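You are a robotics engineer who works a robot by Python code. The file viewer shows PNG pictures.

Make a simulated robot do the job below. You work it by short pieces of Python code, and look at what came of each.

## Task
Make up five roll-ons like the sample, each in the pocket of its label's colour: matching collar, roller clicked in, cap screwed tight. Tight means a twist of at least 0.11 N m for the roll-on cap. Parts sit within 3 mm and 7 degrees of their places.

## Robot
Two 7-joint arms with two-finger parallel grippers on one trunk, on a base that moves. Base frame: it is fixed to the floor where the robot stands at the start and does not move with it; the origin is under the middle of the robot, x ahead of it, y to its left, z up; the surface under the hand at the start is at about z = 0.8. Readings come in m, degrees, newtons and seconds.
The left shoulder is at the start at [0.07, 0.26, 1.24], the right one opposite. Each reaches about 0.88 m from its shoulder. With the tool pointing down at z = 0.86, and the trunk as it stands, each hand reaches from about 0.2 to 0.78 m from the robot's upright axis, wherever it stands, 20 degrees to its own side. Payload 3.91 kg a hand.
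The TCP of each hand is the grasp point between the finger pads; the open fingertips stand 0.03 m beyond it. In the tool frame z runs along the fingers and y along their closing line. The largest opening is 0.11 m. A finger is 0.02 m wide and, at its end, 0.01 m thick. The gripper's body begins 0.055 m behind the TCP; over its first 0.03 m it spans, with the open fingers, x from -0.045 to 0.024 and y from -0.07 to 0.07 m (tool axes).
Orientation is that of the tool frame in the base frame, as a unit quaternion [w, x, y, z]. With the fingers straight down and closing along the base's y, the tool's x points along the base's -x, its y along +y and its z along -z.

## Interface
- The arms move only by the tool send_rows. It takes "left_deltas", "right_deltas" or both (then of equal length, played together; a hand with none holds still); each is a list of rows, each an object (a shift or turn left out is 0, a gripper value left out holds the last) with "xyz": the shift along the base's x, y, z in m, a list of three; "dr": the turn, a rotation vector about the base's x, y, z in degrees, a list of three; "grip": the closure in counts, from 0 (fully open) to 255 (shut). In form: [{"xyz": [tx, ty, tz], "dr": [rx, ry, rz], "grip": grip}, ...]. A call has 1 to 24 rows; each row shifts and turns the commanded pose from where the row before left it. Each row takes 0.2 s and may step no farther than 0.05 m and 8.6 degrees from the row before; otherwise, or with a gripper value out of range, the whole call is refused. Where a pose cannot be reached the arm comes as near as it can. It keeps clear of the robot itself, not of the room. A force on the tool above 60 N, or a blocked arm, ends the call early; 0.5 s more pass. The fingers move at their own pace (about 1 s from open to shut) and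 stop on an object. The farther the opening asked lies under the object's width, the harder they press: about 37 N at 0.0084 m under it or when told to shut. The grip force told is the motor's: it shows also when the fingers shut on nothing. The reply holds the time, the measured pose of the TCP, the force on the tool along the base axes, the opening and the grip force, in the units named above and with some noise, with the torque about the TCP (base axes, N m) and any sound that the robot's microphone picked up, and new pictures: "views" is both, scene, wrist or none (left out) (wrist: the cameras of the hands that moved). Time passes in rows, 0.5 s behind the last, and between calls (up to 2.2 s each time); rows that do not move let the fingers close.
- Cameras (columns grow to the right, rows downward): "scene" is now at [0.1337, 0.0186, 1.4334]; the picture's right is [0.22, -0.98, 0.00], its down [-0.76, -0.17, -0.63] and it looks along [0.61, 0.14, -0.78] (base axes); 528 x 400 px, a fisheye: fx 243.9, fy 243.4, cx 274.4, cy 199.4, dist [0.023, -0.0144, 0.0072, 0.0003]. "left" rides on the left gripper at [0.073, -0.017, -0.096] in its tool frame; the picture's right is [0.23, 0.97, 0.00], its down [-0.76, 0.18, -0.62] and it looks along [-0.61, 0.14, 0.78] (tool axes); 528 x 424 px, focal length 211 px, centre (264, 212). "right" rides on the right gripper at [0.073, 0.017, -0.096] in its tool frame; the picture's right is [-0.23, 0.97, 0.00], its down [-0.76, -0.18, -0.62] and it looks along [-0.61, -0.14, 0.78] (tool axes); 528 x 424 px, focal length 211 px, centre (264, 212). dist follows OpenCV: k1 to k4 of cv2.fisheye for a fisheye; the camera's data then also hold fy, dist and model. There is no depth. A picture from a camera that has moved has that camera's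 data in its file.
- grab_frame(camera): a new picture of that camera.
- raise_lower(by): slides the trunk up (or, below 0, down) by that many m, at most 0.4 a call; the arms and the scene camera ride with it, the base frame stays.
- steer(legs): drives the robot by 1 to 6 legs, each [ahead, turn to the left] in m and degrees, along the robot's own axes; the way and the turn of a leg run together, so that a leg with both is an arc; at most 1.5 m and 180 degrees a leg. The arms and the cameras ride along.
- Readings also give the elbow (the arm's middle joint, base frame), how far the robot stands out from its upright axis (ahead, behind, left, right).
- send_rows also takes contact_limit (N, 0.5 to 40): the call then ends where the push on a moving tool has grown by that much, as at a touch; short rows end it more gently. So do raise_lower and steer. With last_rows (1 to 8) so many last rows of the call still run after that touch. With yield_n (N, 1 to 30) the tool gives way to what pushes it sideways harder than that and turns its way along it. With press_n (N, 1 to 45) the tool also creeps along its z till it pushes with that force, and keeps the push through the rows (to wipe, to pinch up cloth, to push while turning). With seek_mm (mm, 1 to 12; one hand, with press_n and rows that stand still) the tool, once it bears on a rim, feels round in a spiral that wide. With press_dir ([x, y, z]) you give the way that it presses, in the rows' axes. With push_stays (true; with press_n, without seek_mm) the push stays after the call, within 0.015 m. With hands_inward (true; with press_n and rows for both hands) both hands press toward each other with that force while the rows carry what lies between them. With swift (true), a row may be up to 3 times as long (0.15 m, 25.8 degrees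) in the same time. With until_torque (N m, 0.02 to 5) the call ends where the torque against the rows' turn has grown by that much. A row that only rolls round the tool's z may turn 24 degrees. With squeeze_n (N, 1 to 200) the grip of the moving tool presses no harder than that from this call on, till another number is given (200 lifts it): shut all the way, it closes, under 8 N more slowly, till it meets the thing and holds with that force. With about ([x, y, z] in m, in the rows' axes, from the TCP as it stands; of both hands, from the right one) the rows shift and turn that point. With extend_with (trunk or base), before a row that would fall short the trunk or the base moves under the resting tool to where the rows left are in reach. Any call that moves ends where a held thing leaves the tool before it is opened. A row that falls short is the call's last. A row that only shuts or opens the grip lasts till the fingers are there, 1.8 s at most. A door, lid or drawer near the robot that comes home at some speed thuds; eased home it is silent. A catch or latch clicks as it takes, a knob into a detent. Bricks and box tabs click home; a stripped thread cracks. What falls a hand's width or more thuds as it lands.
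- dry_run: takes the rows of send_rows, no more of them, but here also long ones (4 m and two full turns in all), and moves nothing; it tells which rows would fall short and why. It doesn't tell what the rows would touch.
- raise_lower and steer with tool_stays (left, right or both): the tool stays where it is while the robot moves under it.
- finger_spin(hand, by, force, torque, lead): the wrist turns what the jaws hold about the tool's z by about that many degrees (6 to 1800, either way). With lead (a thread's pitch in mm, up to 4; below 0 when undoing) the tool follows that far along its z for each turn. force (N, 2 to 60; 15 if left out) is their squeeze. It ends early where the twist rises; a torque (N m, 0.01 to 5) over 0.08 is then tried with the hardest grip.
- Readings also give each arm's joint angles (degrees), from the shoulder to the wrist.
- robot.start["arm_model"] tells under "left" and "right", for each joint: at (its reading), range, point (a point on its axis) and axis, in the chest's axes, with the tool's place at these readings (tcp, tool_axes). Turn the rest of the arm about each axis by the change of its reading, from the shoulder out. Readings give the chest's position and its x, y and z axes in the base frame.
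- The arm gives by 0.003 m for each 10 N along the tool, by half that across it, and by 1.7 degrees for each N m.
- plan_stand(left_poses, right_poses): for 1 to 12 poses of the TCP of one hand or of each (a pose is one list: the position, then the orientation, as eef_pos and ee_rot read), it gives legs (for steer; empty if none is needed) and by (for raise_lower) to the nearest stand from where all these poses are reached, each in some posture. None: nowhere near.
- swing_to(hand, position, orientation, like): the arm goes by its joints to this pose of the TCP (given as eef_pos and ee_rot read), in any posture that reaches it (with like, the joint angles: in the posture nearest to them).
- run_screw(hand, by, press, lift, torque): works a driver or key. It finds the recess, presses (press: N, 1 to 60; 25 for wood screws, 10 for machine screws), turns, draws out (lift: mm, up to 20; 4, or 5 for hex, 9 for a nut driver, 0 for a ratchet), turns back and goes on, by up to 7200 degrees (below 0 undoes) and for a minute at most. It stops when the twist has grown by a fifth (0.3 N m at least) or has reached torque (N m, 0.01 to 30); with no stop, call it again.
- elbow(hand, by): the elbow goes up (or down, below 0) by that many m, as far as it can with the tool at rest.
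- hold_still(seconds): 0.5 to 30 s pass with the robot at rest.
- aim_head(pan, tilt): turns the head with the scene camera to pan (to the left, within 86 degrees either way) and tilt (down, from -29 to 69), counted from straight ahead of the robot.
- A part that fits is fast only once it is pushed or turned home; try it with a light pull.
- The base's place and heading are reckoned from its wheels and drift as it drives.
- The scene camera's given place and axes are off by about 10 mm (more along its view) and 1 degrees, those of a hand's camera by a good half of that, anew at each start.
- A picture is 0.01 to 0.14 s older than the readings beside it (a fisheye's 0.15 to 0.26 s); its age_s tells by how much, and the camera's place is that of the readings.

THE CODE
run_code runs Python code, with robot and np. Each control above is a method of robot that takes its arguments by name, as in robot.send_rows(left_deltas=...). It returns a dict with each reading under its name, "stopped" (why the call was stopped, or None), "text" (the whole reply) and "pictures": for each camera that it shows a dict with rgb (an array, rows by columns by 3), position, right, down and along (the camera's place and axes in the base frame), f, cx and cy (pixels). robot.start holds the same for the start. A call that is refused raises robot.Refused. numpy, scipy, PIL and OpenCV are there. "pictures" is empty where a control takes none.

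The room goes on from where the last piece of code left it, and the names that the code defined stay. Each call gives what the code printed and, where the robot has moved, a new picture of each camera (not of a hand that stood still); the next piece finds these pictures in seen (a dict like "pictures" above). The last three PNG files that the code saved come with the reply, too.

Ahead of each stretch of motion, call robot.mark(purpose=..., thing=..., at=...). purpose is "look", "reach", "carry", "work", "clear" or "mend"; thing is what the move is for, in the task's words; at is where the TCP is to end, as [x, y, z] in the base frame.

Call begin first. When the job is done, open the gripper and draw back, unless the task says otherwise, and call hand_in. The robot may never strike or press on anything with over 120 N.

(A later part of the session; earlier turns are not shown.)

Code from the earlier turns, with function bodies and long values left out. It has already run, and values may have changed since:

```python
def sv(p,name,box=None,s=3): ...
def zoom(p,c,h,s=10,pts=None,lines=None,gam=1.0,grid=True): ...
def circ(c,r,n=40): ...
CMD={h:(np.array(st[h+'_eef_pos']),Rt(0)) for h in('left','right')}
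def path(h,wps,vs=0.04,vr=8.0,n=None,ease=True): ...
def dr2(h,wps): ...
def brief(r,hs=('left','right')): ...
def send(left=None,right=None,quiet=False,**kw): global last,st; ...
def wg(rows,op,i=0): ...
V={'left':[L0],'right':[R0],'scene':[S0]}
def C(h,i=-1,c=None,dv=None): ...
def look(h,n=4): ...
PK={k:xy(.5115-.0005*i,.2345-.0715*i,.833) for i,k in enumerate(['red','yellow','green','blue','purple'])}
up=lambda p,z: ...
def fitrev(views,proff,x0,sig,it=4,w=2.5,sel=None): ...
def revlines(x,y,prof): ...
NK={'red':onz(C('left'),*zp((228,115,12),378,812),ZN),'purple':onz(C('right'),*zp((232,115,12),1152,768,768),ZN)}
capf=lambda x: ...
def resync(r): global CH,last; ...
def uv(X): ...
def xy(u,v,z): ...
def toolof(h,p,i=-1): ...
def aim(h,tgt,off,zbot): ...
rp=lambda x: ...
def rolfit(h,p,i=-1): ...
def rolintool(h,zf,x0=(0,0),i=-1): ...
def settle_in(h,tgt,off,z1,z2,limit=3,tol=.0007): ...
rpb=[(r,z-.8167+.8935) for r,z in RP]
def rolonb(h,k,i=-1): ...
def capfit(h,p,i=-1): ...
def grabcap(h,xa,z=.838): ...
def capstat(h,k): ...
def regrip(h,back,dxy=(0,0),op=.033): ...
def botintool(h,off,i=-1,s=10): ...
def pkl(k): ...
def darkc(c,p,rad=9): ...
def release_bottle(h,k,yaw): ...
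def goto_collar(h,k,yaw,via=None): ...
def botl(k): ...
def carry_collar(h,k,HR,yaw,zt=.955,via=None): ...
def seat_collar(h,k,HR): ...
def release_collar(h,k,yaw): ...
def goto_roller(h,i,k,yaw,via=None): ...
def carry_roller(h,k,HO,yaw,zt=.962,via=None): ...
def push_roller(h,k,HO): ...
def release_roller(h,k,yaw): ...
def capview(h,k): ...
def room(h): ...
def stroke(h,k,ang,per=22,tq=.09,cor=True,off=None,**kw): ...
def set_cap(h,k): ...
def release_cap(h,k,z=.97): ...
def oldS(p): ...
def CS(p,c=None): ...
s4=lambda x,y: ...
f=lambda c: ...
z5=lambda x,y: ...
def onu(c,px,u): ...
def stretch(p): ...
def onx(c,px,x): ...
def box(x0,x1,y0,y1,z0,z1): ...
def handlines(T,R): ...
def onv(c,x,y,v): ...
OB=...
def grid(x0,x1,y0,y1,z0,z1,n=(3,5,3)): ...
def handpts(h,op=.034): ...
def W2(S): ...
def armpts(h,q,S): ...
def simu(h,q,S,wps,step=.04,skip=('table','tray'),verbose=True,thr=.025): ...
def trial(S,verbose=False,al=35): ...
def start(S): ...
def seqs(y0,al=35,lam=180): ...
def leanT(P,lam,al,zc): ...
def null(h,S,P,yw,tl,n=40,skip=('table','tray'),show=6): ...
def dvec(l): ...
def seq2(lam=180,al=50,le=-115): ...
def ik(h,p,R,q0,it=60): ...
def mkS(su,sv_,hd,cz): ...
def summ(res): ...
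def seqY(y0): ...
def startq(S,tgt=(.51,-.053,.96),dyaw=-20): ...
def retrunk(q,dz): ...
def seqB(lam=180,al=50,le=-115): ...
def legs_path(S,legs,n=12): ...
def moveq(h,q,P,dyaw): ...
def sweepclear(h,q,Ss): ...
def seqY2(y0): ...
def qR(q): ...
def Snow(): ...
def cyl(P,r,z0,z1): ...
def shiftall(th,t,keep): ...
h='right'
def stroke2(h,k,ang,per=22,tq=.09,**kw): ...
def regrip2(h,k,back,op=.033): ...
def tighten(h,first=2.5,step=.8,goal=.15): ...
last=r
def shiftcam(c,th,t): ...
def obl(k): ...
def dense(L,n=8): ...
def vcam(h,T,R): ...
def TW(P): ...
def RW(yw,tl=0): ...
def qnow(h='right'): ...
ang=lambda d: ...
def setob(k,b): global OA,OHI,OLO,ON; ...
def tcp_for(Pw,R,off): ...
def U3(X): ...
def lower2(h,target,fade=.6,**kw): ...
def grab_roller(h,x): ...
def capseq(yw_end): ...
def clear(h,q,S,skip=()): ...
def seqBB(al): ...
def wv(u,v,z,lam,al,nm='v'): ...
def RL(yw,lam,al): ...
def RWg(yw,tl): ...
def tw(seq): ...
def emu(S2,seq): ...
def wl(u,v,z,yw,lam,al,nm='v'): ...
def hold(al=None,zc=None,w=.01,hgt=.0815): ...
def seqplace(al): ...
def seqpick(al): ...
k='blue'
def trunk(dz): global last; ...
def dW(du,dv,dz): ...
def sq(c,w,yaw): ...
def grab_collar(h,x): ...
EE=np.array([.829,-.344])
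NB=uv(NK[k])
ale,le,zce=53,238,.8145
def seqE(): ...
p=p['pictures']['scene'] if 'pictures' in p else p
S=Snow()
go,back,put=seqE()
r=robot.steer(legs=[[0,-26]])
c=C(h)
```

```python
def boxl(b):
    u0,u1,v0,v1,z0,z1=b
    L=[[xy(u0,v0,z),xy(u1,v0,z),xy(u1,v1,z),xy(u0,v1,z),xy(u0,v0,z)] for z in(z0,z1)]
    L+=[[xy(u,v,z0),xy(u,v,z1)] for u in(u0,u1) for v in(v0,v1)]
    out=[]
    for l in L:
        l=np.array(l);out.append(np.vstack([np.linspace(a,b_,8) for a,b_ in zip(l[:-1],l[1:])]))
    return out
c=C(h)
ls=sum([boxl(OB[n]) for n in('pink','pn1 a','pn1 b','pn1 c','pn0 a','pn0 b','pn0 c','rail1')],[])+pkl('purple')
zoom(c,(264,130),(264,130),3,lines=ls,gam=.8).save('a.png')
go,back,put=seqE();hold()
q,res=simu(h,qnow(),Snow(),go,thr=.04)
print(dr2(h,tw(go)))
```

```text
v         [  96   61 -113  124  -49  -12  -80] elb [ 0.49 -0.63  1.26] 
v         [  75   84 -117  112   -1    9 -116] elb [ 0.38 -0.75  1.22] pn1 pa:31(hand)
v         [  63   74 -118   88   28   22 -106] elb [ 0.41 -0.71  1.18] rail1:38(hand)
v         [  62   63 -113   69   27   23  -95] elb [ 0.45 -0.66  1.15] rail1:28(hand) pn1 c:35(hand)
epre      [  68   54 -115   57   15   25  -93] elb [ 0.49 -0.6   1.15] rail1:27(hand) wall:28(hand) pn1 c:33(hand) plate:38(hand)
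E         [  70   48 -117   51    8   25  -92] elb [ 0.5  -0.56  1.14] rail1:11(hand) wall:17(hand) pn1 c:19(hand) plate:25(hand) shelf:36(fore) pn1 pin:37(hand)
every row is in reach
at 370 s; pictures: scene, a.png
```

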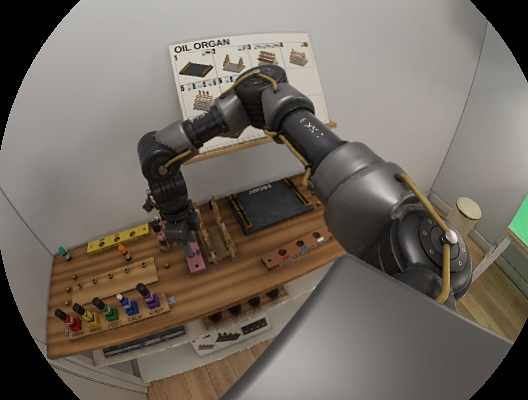

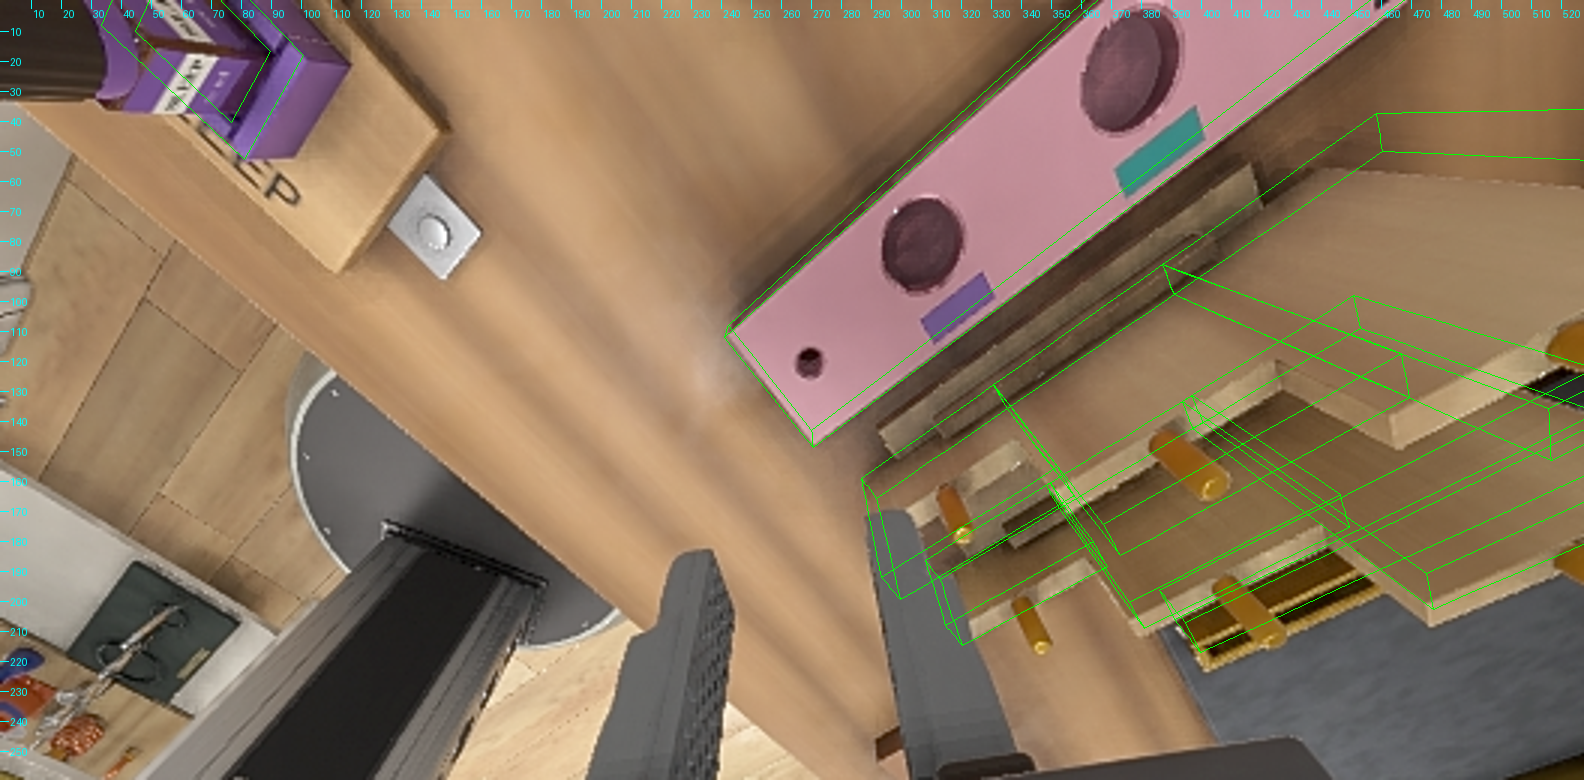

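```python
rows=wg(path(h,tw(go[:3]),vs=.04,vr=7.5),.038,1);print(len(rows))
r=send(right=rows);look(h)
print(U3(C(h)['T']),sorted([(round(x[0]*1e3),k_,x[1]) for k_,x in clear(h,qnow(),Snow(),('table',)).items()])[:6],U3(np.array(r['right_elbow'])))
q,res=simu(h,qnow(),Snow(),go[3:],thr=.05)
c=C(h);ls=sum([boxl(OB[n]) for n in('pn1 c','rail1')],[])+revlines(*TW([*EE,0])[:2],[(.0124,.8),(.0124,.83)])
zoom(c,(264,160),(264,160),3,lines=ls,gam=.8).save('a.png')
```

```text
11
t=372.8 stopped=None
 right: p=[0.7357, -0.2835, 0.882] yaw=-103.4 F=[-0.6, -0.1, -0.4] T=[-0.02, 0.02, -0.02] op=0.0384 gf=0.1 q=[61.6, 74.1, -116.5, 88.0, 27.6, 21.8, -106.5]
 right joints allow a turn about the tool's z of: [290.0, -70.0]
right view 85 T [ 0.7358 -0.2849  0.8822] cmd [ 0.7384 -0.2862  0.885 ] yaw -103.6 [0.2263 0.8992]
[ 0.6578 -0.4332  0.8822] [(36, 'rail1', 'hand'), (49, 'plate', 'hand'), (55, 'pn1 b', 'hand'), (56, 'pn1 pb', 'hand'), (65, 'pn1 a', 'hand'), (66, 'pn1 c', 'hand')] [ 0.4115 -0.7107  1.1791]
v         [  62   63 -112   69   26   23  -96] elb [ 0.45 -0.66  1.15] rail1:28(hand) pn1 c:35(hand) plate:41(hand) pn1 b:48(hand) pn1 pin:49(hand)
epre      [  68   54 -114   57   14   25  -93] elb [ 0.49 -0.6   1.15] rail1:27(hand) wall:28(hand) pn1 c:33(hand) plate:38(hand) pn1 pin:44(hand) shelf:48(fore)
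E         [  69   48 -117   51    7   25  -92] elb [ 0.5  -0.56  1.14] rail1:11(hand) wall:17(hand) pn1 c:19(hand) plate:25(hand) shelf:36(fore) pn1 pin:37(hand)
at 373 s; pictures: scene, right, a.png
```

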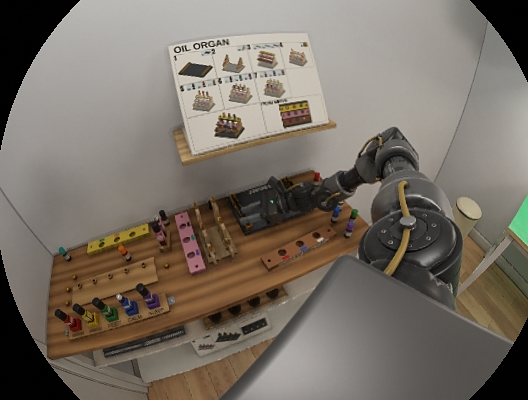

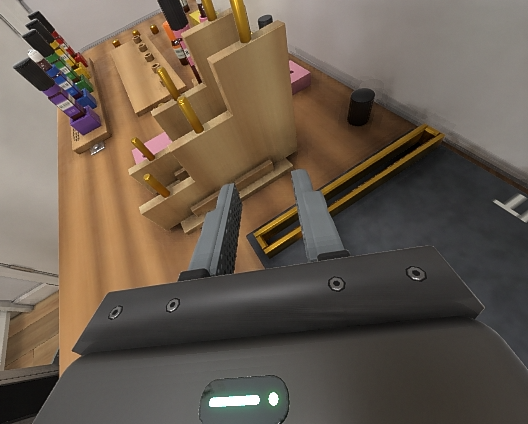

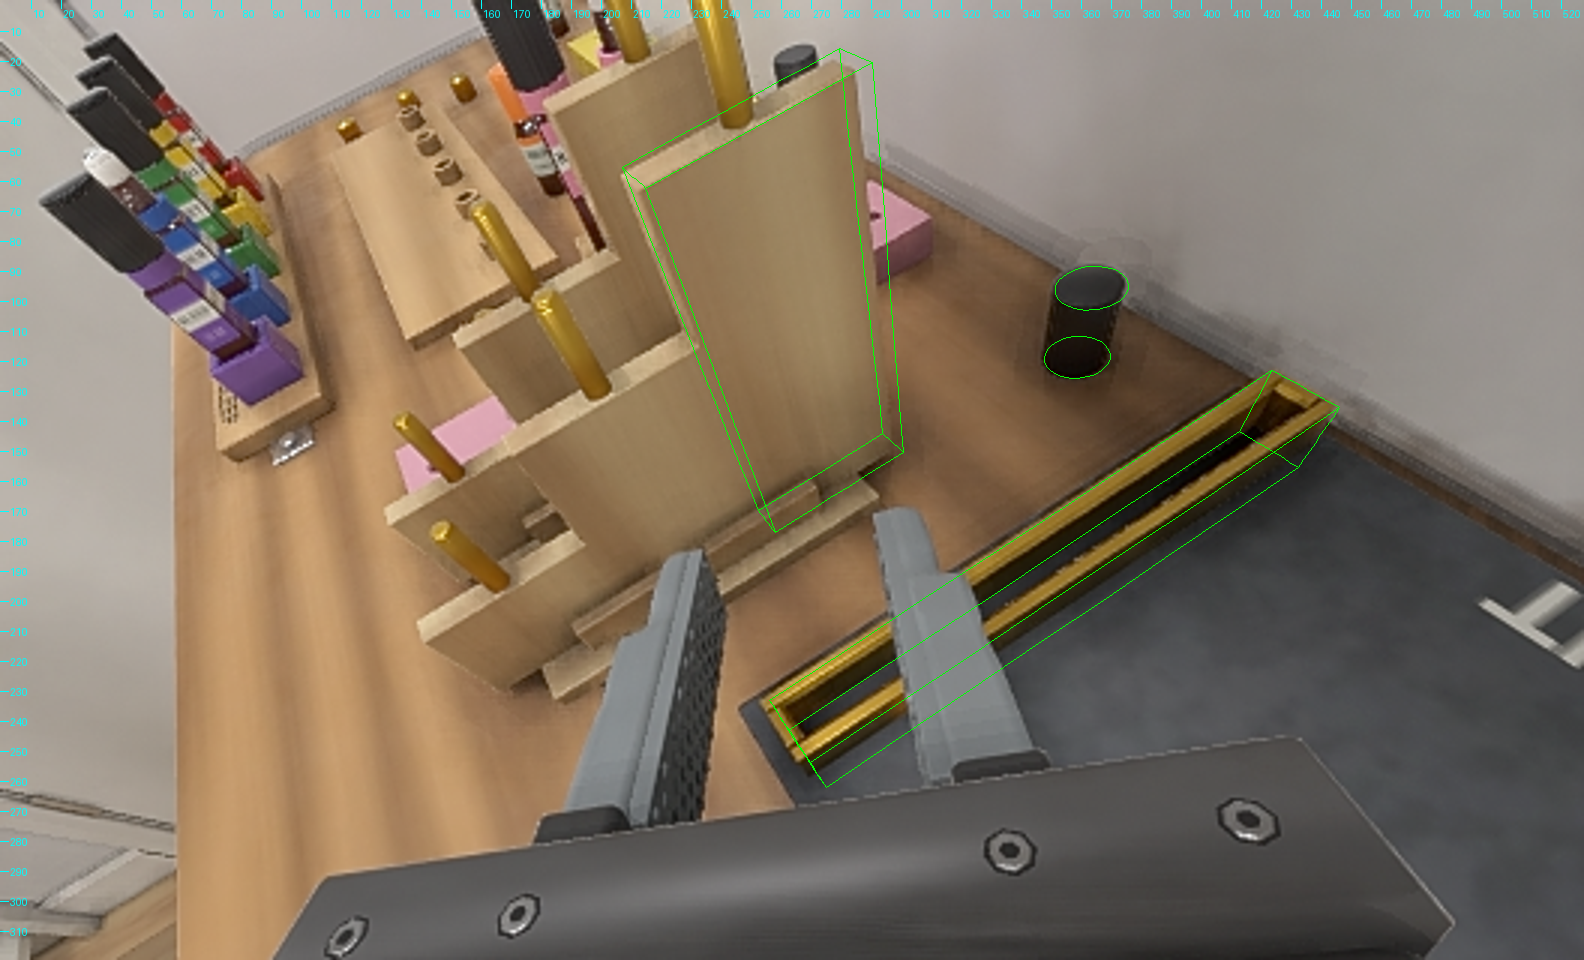

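```python
x,e=capfit(h,TW([*EE,0]));print(uv(x),e)
rows=path(h,tw(go[3:5]),vs=.03,vr=6);print(len(rows))
r=send(right=rows);look(h)
print(U3(C(h)['T']),go[4][1],sorted([(round(x[0]*1e3),k_,x[1]) for k_,x in clear(h,qnow(),Snow(),('table',)).items()])[:6],U3(np.array(r['right_elbow'])))
q,res=simu(h,qnow(),Snow(),go[5:],thr=.05)
x,e=capfit(h,TW([*EE,0]));print(uv(x),e)
c=C(h);ls=sum([boxl(OB[n]) for n in('pn1 c','rail1')],[])+revlines(*x[:2],capf(x))
zoom(c,(264,160),(200,140),4,lines=ls,gam=.7).save('a.png')
```

```text
[ 0.8286 -0.3427] 0.208094968749383
7
t=374.6 stopped=None
 right: p=[0.8701, -0.1994, 0.863] yaw=-109.4 F=[0.4, 1.0, 0.5] T=[0.01, -0.03, -0.03] op=0.0384 gf=0.1 q=[66.4, 53.9, -111.4, 56.8, 12.8, 25.6, -95.0]
 right joints allow a turn about the tool's z of: [360.0, -100.0]
right view 86 T [ 0.8701 -0.2002  0.8624] cmd [ 0.871  -0.1995  0.8645] yaw -109.4 [0.2929 0.8158]
[ 0.8068 -0.3783  0.8624] [ 0.8078 -0.3779  0.8645] [(25, 'rail1', 'hand'), (29, 'wall', 'hand'), (38, 'pn1 c', 'hand'), (39, 'plate', 'hand'), (46, 'pn1 pin', 'hand'), (50, 'shelf', 'fore')] [ 0.4875 -0.6014  1.1469]
E         [  69   48 -114   51    6   25  -94] elb [ 0.5  -0.57  1.14] rail1:11(hand) wall:17(hand) pn1 c:19(hand) plate:25(hand) shelf:36(fore) pn1 pin:37(hand)
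[ 0.8289 -0.343 ] 0.20013874901262899
at 375 s; pictures: scene, right, a.png
```

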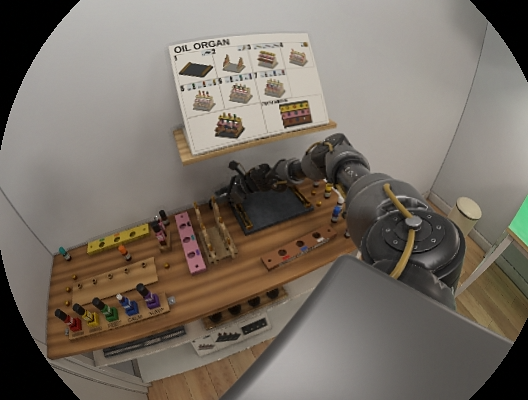

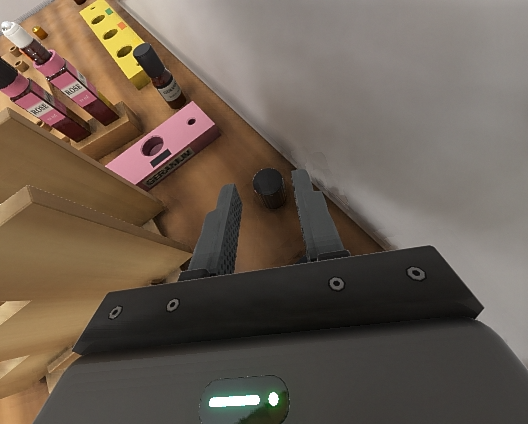

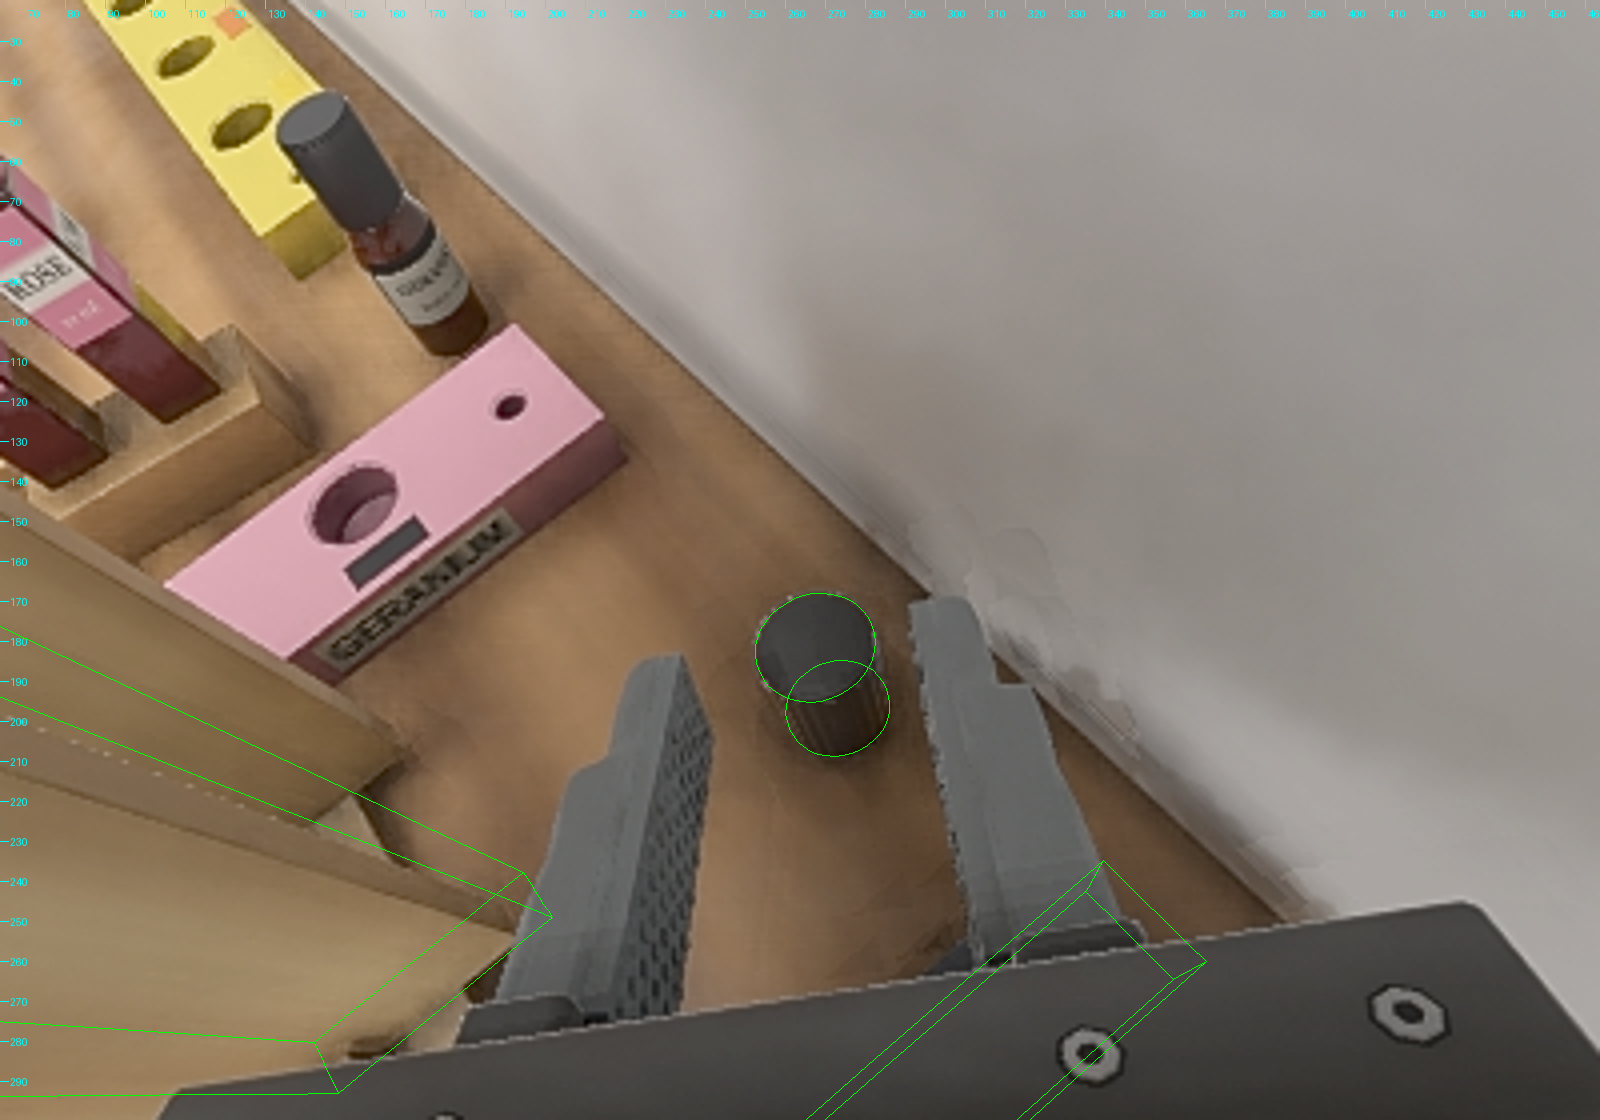

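```python
EE=uv(x);E=leanT(EE,le,ale,zce)-dvec(le)*.0012
off=CMD[h][0]-C(h)['T'];print(off)
tgt=TW(E)+off*.7
rows=path(h,[(tgt,RW(le,-ale))],n=6,ease=False)
r=send(right=rows,contact_limit=2.5);look(h)
print(U3(C(h)['T']),E,sorted([(round(x[0]*1e3),k_,x[1]) for k_,x in clear(h,qnow(),Snow(),('table',)).items()])[:6])
x,e=capfit(h,TW([*EE,0]));print(uv(x),e,toolof(h,up(x,.8)),toolof(h,up(x,.83)))
c=C(h);zoom(c,(264,195),(70,55),8,lines=revlines(*x[:2],capf(x)),gam=.6).save('a.png')
```

```text
[0.001  0.0007 0.0021]
t=376.6 stopped=None
 right: p=[0.8783, -0.1751, 0.84] yaw=-109.5 F=[-0.1, 0.1, 0.2] T=[0.01, 0.01, -0.02] op=0.0384 gf=0.1 q=[69.0, 47.8, -114.3, 50.7, 5.0, 25.3, -94.2]
 right joints allow a turn about the tool's z of: [360.0, -100.0]
right view 87 T [ 0.8791 -0.1759  0.841 ] cmd [ 0.8793 -0.1763  0.842 ] yaw -109.5 [0.2735 0.7478]
[ 0.8206 -0.3564  0.841 ] [ 0.82   -0.3572  0.8405] [(13, 'rail1', 'hand'), (16, 'wall', 'hand'), (18, 'pn1 c', 'hand'), (27, 'plate', 'hand'), (35, 'shelf', 'fore'), (38, 'pn1 pin', 'hand')]
[ 0.8291 -0.3422] 0.24325213112439553 [-0.0227 -0.0005  0.038 ] [ 0.0012 -0.0003  0.0198]
at 377 s; pictures: scene, right, a.png
```

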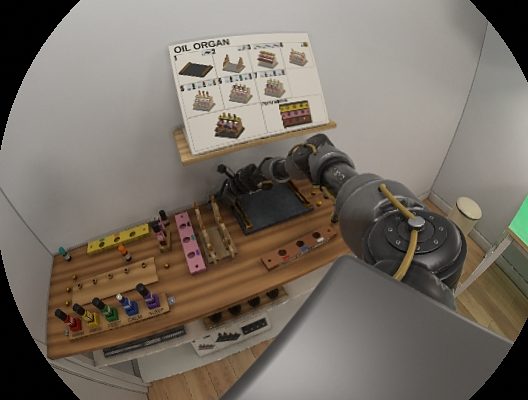

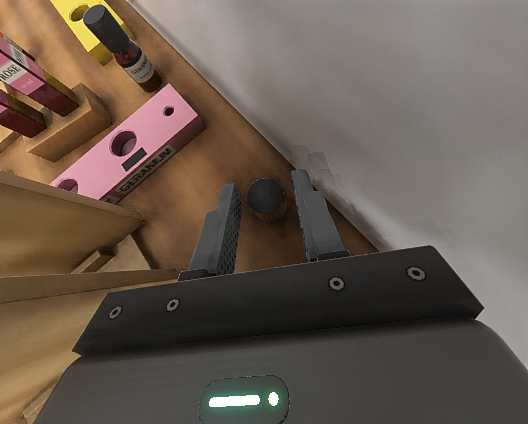

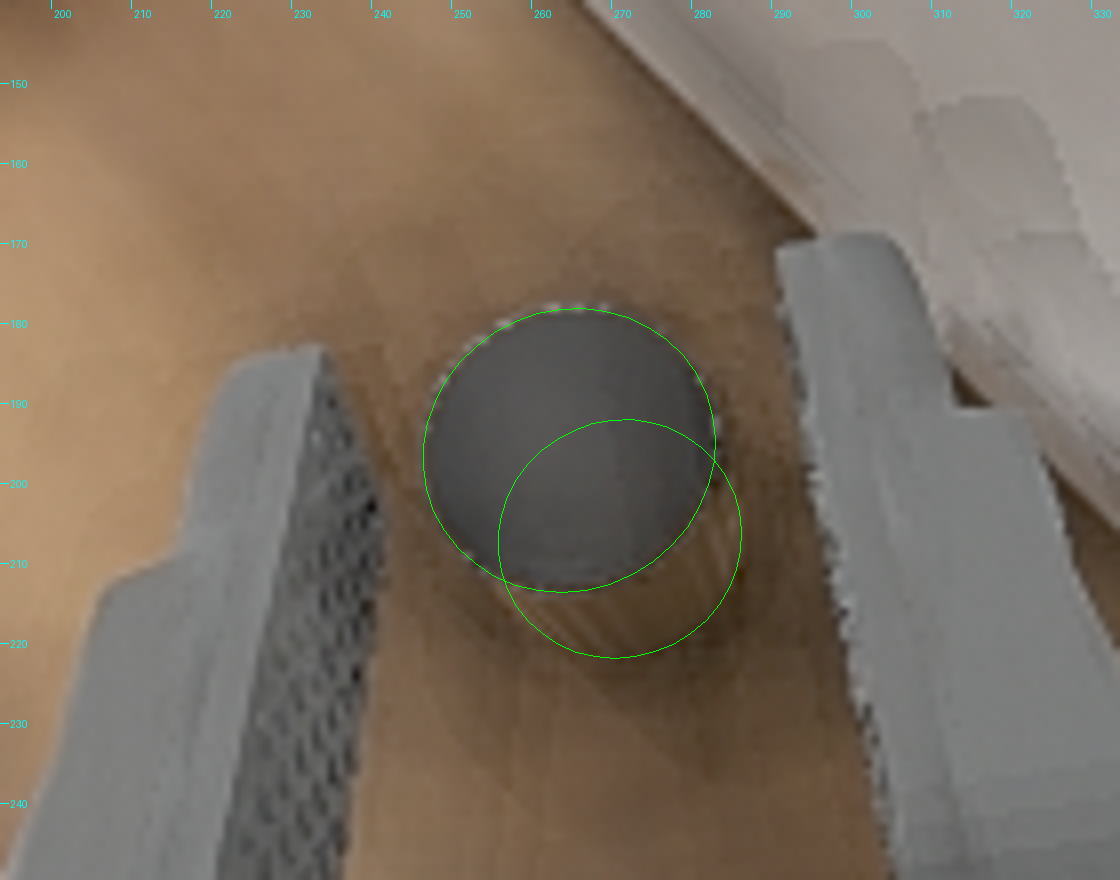

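```python
r=send(right=[{'grip':255}],squeeze_n=12);look(h)
x,e=capfit(h,TW([*EE,0]));CB=toolof(h,up(x,.8));CTOP=toolof(h,up(x,.83));print(uv(x),e,CB,CTOP)
c=C(h);zoom(c,(264,195),(70,55),8,lines=revlines(*x[:2],capf(x)),gam=.6).save('a.png');iE=len(V[h])-1
hold(ale,zce,.0124,.03)
go,back,put=seqE()
back2=back[:5]+[('v',(.525,-.08,.975),285,-ale)]
q,res=simu(h,qnow(),Snow(),back2+put,thr=.045)
```

```text
t=378.2 stopped=None
 right: p=[0.8792, -0.1748, 0.8414] yaw=-109.5 F=[-0.4, 0.4, 1.3] T=[-0.01, -0.01, 0.0] op=0.0241 gf=10.7 q=[69.1, 47.8, -114.3, 50.8, 4.9, 25.3, -94.2]
 left_mean force: [-0.25, -0.3, -0.3]
 right_mean force: [0.08, 0.09, 0.27]
 right joints allow a turn about the tool's z of: [360.0, -100.0]
right view 88 T [ 0.8792 -0.1754  0.8415] cmd [ 0.8793 -0.1763  0.842 ] yaw -109.6 [0.2726 0.7481]
[ 0.8293 -0.3422] 0.2237539470332909 [-0.0233 -0.0003  0.038 ] [ 0.0006 -0.0002  0.0199]
elift     [  68   51 -112   54   10   25  -94] elb [ 0.5  -0.58  1.14] wall:17(hand) rail1:18(hand) pn1 c:19(hand) plate:32(hand) pn1 pin:36(hand) shelf:37(fore)
eout      [  61   58 -107   63   22   25  -96] elb [ 0.47 -0.63  1.14] rail1:26(hand) pn1 c:29(hand) plate:34(hand) wall:35(hand) pn1 pin:42(hand)
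v         [  60   75 -113   88   25   23 -107] elb [ 0.41 -0.71  1.18] rail1:19(hand) pn1 c:22(hand) plate:31(hand) pn1 pin:39(hand) pn1 b:41(hand)
v         [  73   85 -115  110    0   16 -119] elb [ 0.37 -0.75  1.22] rail1:34(hand) pn1 pa:43(hand)
v         [  83   72 -110  120  -18    6 -114] elb [ 0.44 -0.69  1.22] pn1 pa:20(hand) pn0 a:38(hand) pn1 a:43(hand)
v         [  85   40 -106  103  -21    9 -108] elb [ 0.54 -0.51  1.22] ro purple:21(hand) shelf:43(J5)
v         [  87   21 -110   76  -25   37 -121] elb [ 0.54 -0.38  1.22] ro purple:19(hand) ro blue:22(hand) shelf:31(J5)
n         [  86   19 -112   73  -25   39 -123] elb [ 0.54 -0.37  1.21] ro blue:7(hand) ro purple:34(hand) ro green:42(hand)
n         [  84   18 -113   71  -24   40 -125] elb [ 0.54 -0.36  1.2 ] ro blue:1(hand) ro purple:18(hand) ro green:33(hand)
t         [ 71  22 -98 110 -27 -58 -71] elb [ 0.52 -0.39  1.13] ro blue:0(hand) ro purple:14(hand) ro green:34(hand)
vert      [  91   -7 -109   62  -74   10 -115] elb [ 0.47 -0.21  1.25] ro blue:-2(hand) ro purple:24(hand) ro green:35(hand)
vert      [  95   -8 -118   65  -66   17 -155] elb [ 0.47 -0.2   1.27] ro blue:-1(hand) ro purple:23(hand) ro green:24(hand)
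at 378 s; pictures: scene, right, a.png
```

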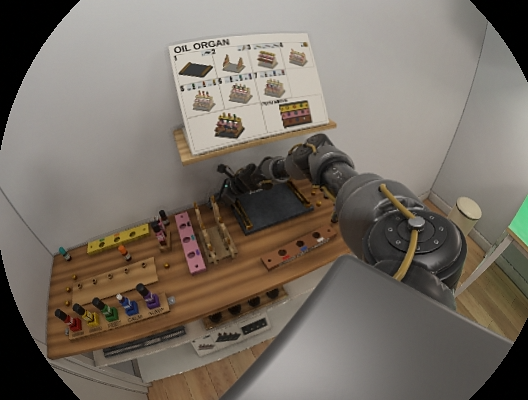

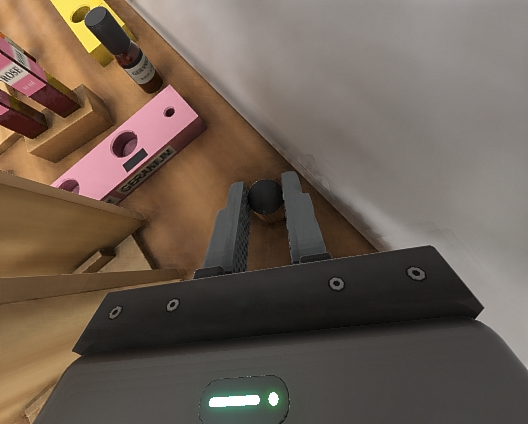

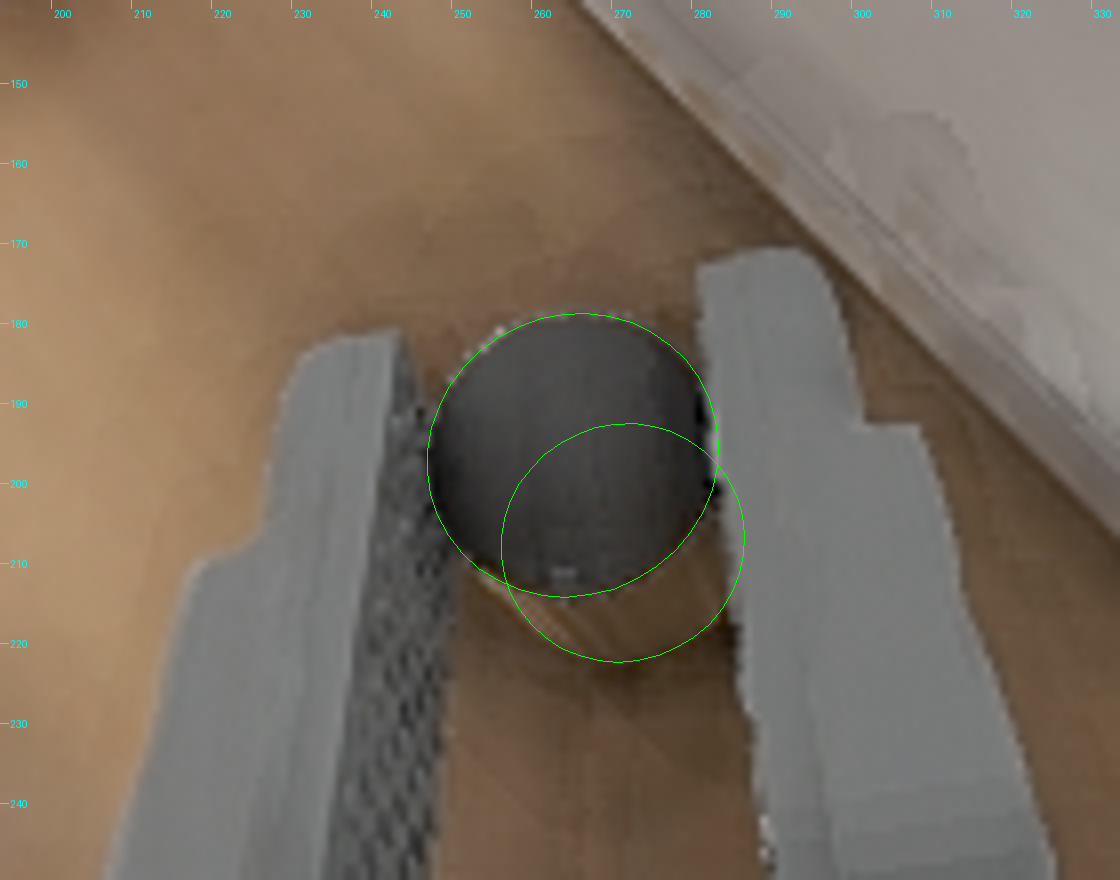

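```python
E=U3(CMD[h][0]);d=dvec(le)
N=leanT(NB,310,ale,.8895+zce-.8)
back3=[('elift',E+d*.004+[0,0,.02],le,-ale-5),('eout',(.785,-.39,.882),le,-68),('v',(.66,-.44,.897),244,-68),('v',(.565,-.41,.93),255,-58),('v',(.525,-.28,.975),270,-ale),('v',(.522,-.10,.982),283,-ale),('hov',N+dvec(305)*.022+[0,0,.047],303,-ale)]
q,res=simu(h,qnow(),Snow(),back3,thr=.05)
print(dr2(h,tw(back3+put[1:3])))
print(len(path(h,tw(back3),vs=.038,vr=7)),N)
```

```text
elift     [  68   51 -112   54    9   25  -94] elb [ 0.5  -0.58  1.14] wall:17(hand) pn1 c:19(hand) rail1:20(hand) plate:34(hand) shelf:36(fore) pn1 pin:36(hand)
eout      [  62   59 -108   64   21   24  -96] elb [ 0.47 -0.63  1.14] pn1 c:29(hand) rail1:30(hand) wall:34(hand) plate:39(hand) pn1 pin:42(hand)
v         [  62   76 -114   89   24   23 -107] elb [ 0.4  -0.72  1.19] pn1 c:23(hand) rail1:26(hand) pn1 pin:37(hand) plate:37(hand) pn1 b:43(hand)
v         [  74   86 -115  112   -2   16 -119] elb [ 0.37 -0.75  1.22] rail1:43(hand) pn1 pa:45(hand)
v         [  83   73 -109  121  -20    6 -113] elb [ 0.44 -0.69  1.23] pn1 pa:30(hand) pn0 a:48(hand)
v         [  85   44 -106  108  -22    7 -107] elb [ 0.53 -0.53  1.22] ro purple:28(hand)
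hov       [  87   25 -108   81  -26   33 -118] elb [ 0.54 -0.41  1.22] ro purple:25(hand) shelf:27(J5) ro blue:29(hand) poster:42(J5)
every row is in reach
21 [0.5227 0.0047 0.93  ]
at 378 s; pictures: scene
```

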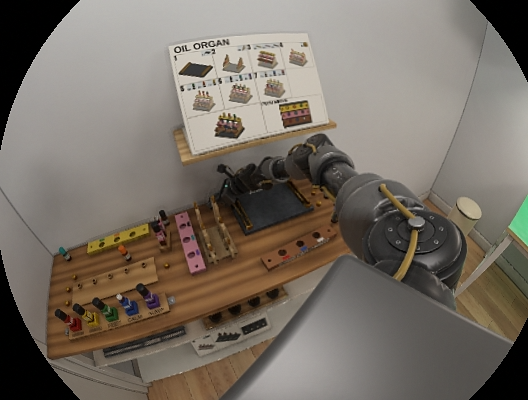

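```python
N=leanT(NB,303,ale,.8895+zce-.8)
back3[-2]=('v',(.518,-.10,.982),281,-ale);back3[-1]=('hov',N+dvec(297)*.022+[0,0,.047],296,-ale)
q,res=simu(h,qnow(),Snow(),back3,thr=.05)
robot.mark(purpose='carry',thing='cap for the blue roll-on',at=[float(x) for x in TW(N)])
CM=CMD[h]
rows=path(h,tw(back3[:2]),vs=.02,vr=5,n=5,ease=False)
# gentle start
CMD[h]=(TW(back3[1][1]),RW(le,-68));rows+=path(h,tw(back3[2:]),vs=.04,vr=7);CMD[h]=CM
print(len(rows))
r=send(right=rows);look(h)
print(U3(C(h)['T']),sorted([(round(x[0]*1e3),k_,x[1]) for k_,x in clear(h,qnow(),Snow(),('table',)).items()])[:6])
x,e,zz=rolonb(h,k);print(uv(x),NB,e)
c=C(h);cl=[circ(c['T']+c['R']@P_,.0124) for P_ in(CB,CTOP)]
zoom(c,(264,180),(100,75),6,lines=revlines(*x[:2],rpb)+cl+pkl(k),gam=.6).save('a.png')
```

```text
elift     [  68   51 -112   54    9   25  -94] elb [ 0.5  -0.58  1.14] wall:17(hand) pn1 c:19(hand) rail1:20(hand) plate:34(hand) shelf:36(fore) pn1 pin:36(hand)
eout      [  62   59 -108   64   21   24  -96] elb [ 0.47 -0.63  1.14] pn1 c:29(hand) rail1:30(hand) wall:34(hand) plate:39(hand) pn1 pin:42(hand)
v         [  62   76 -114   89   24   23 -107] elb [ 0.4  -0.72  1.19] pn1 c:23(hand) rail1:26(hand) pn1 pin:37(hand) plate:37(hand) pn1 b:43(hand)
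v         [  74   86 -115  112   -2   16 -119] elb [ 0.37 -0.75  1.22] rail1:43(hand) pn1 pa:45(hand)
v         [  83   73 -109  121  -20    6 -113] elb [ 0.44 -0.69  1.23] pn1 pa:30(hand) pn0 a:48(hand)
v         [  85   44 -106  109  -21    4 -105] elb [ 0.53 -0.53  1.22] ro purple:28(hand)
hov       [  86   28 -107   88  -24   23 -113] elb [ 0.54 -0.43  1.22] ro purple:25(hand) ro blue:29(hand) shelf:35(J5)
23
t=383.3 stopped=None
 right: p=[0.5247, 0.0982, 0.9725] yaw=-52.0 F=[0.2, -0.4, 0.2] T=[0.05, 0.0, -0.03] op=0.0241 gf=11.1 q=[86.9, 27.3, -109.6, 86.8, -21.0, 24.0, -111.7]
 right joints allow a turn about the tool's z of: [310.0, -80.0]
right view 89 T [0.5243 0.0989 0.9734] cmd [0.5248 0.0964 0.977 ] yaw -52.1 [-0.495  0.627]
[ 0.5309 -0.0137  0.9734] [(26, 'ro blue', 'hand'), (33, 'ro purple', 'hand'), (43, 'shelf', 'J5'), (58, 'poster', 'fore'), (62, 'ro green', 'hand'), (104, 'brk1b', 'J5')]
[0.5183 0.0159] [0.5112 0.0185] 0.5947346894413243
at 383 s; pictures: scene, right, a.png
```

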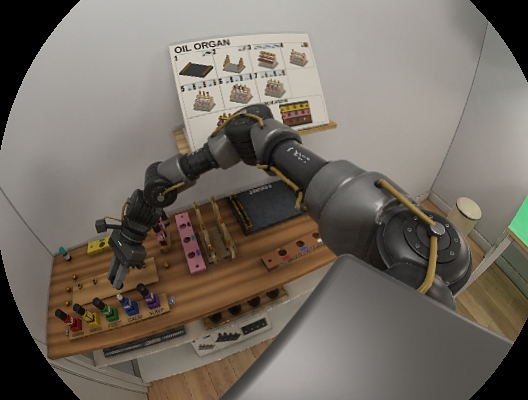

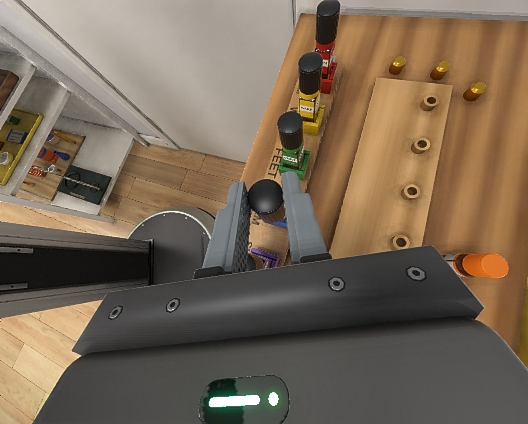

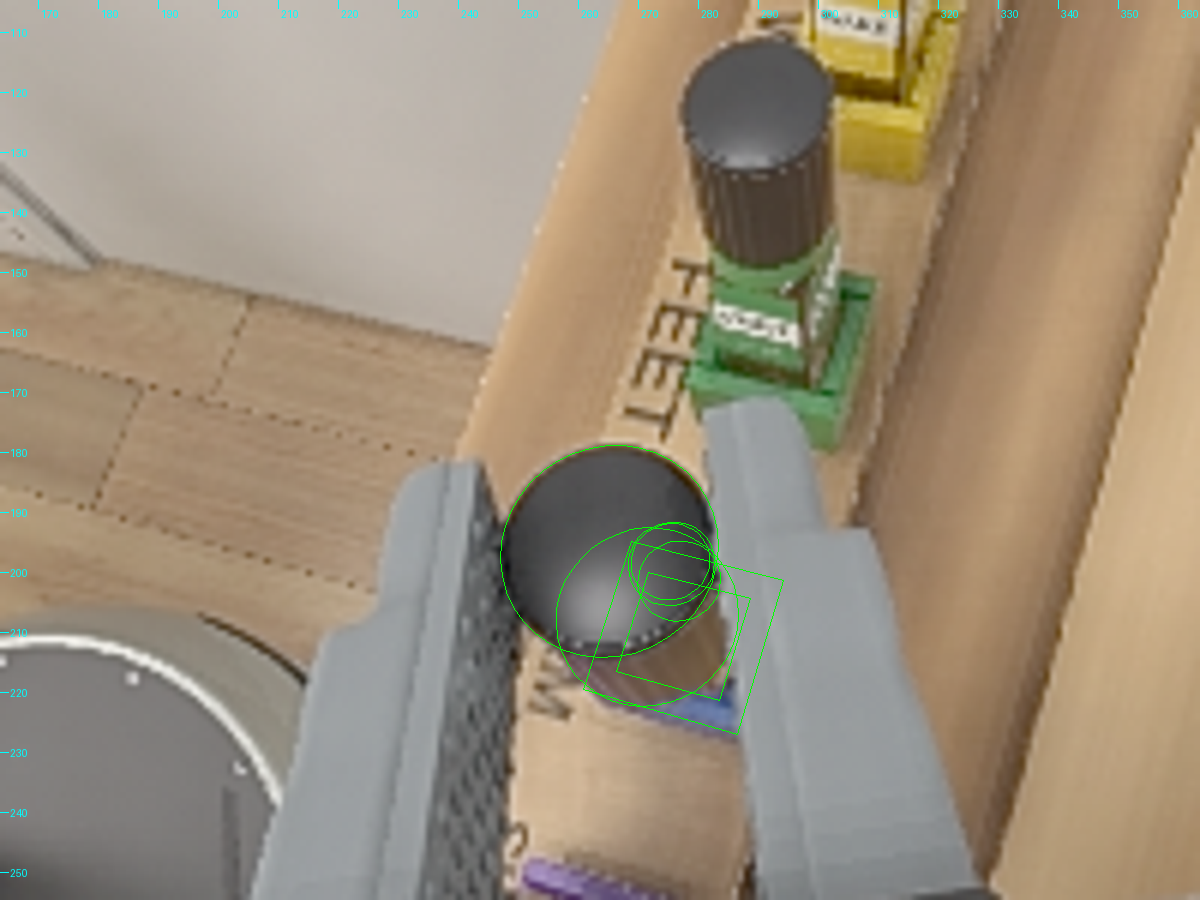

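```python
c=C(h)
for kk in('green','yellow','red'):
    x,e=fitrev([c],capf,[*NK[kk][:2],.0124,.883,.913],[.004,.004,1e-5,1e-5,1e-5],it=6,w=4);print(kk,uv(x),uv(NK[kk]),(uv(x)-uv(NK[kk]))*1e3,e,uv(PK[kk]))
print(uv(NK['blue']),uv(PK['blue']),PK['blue'][2],uv(NK['purple']),uv(PK['purple']))
ls=[]
for kk in('green','yellow','red','blue','purple'):
    ls+=pkl(kk)
    if kk!='blue': ls+=revlines(*NK[kk][:2],[(.0124,.883),(.0124,.913)])
zoom(c,(295,140),(65,140),6,lines=ls,gam=.7).save('a.png')
c0=C(h,83);zoom(c0,(264,160),(264,160),3,lines=ls+revlines(*NK['blue'][:2],rpb),gam=.7).save('b.png')
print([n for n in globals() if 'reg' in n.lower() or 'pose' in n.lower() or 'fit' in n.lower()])
```

```text
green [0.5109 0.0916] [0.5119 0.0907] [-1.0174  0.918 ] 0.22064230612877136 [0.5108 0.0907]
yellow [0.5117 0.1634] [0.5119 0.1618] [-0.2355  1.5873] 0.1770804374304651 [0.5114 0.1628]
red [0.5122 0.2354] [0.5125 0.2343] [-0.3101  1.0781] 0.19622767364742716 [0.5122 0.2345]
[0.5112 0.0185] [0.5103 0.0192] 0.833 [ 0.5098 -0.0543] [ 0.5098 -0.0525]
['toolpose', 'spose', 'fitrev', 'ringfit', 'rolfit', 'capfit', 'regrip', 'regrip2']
at 383 s; pictures: a.png, b.png
```

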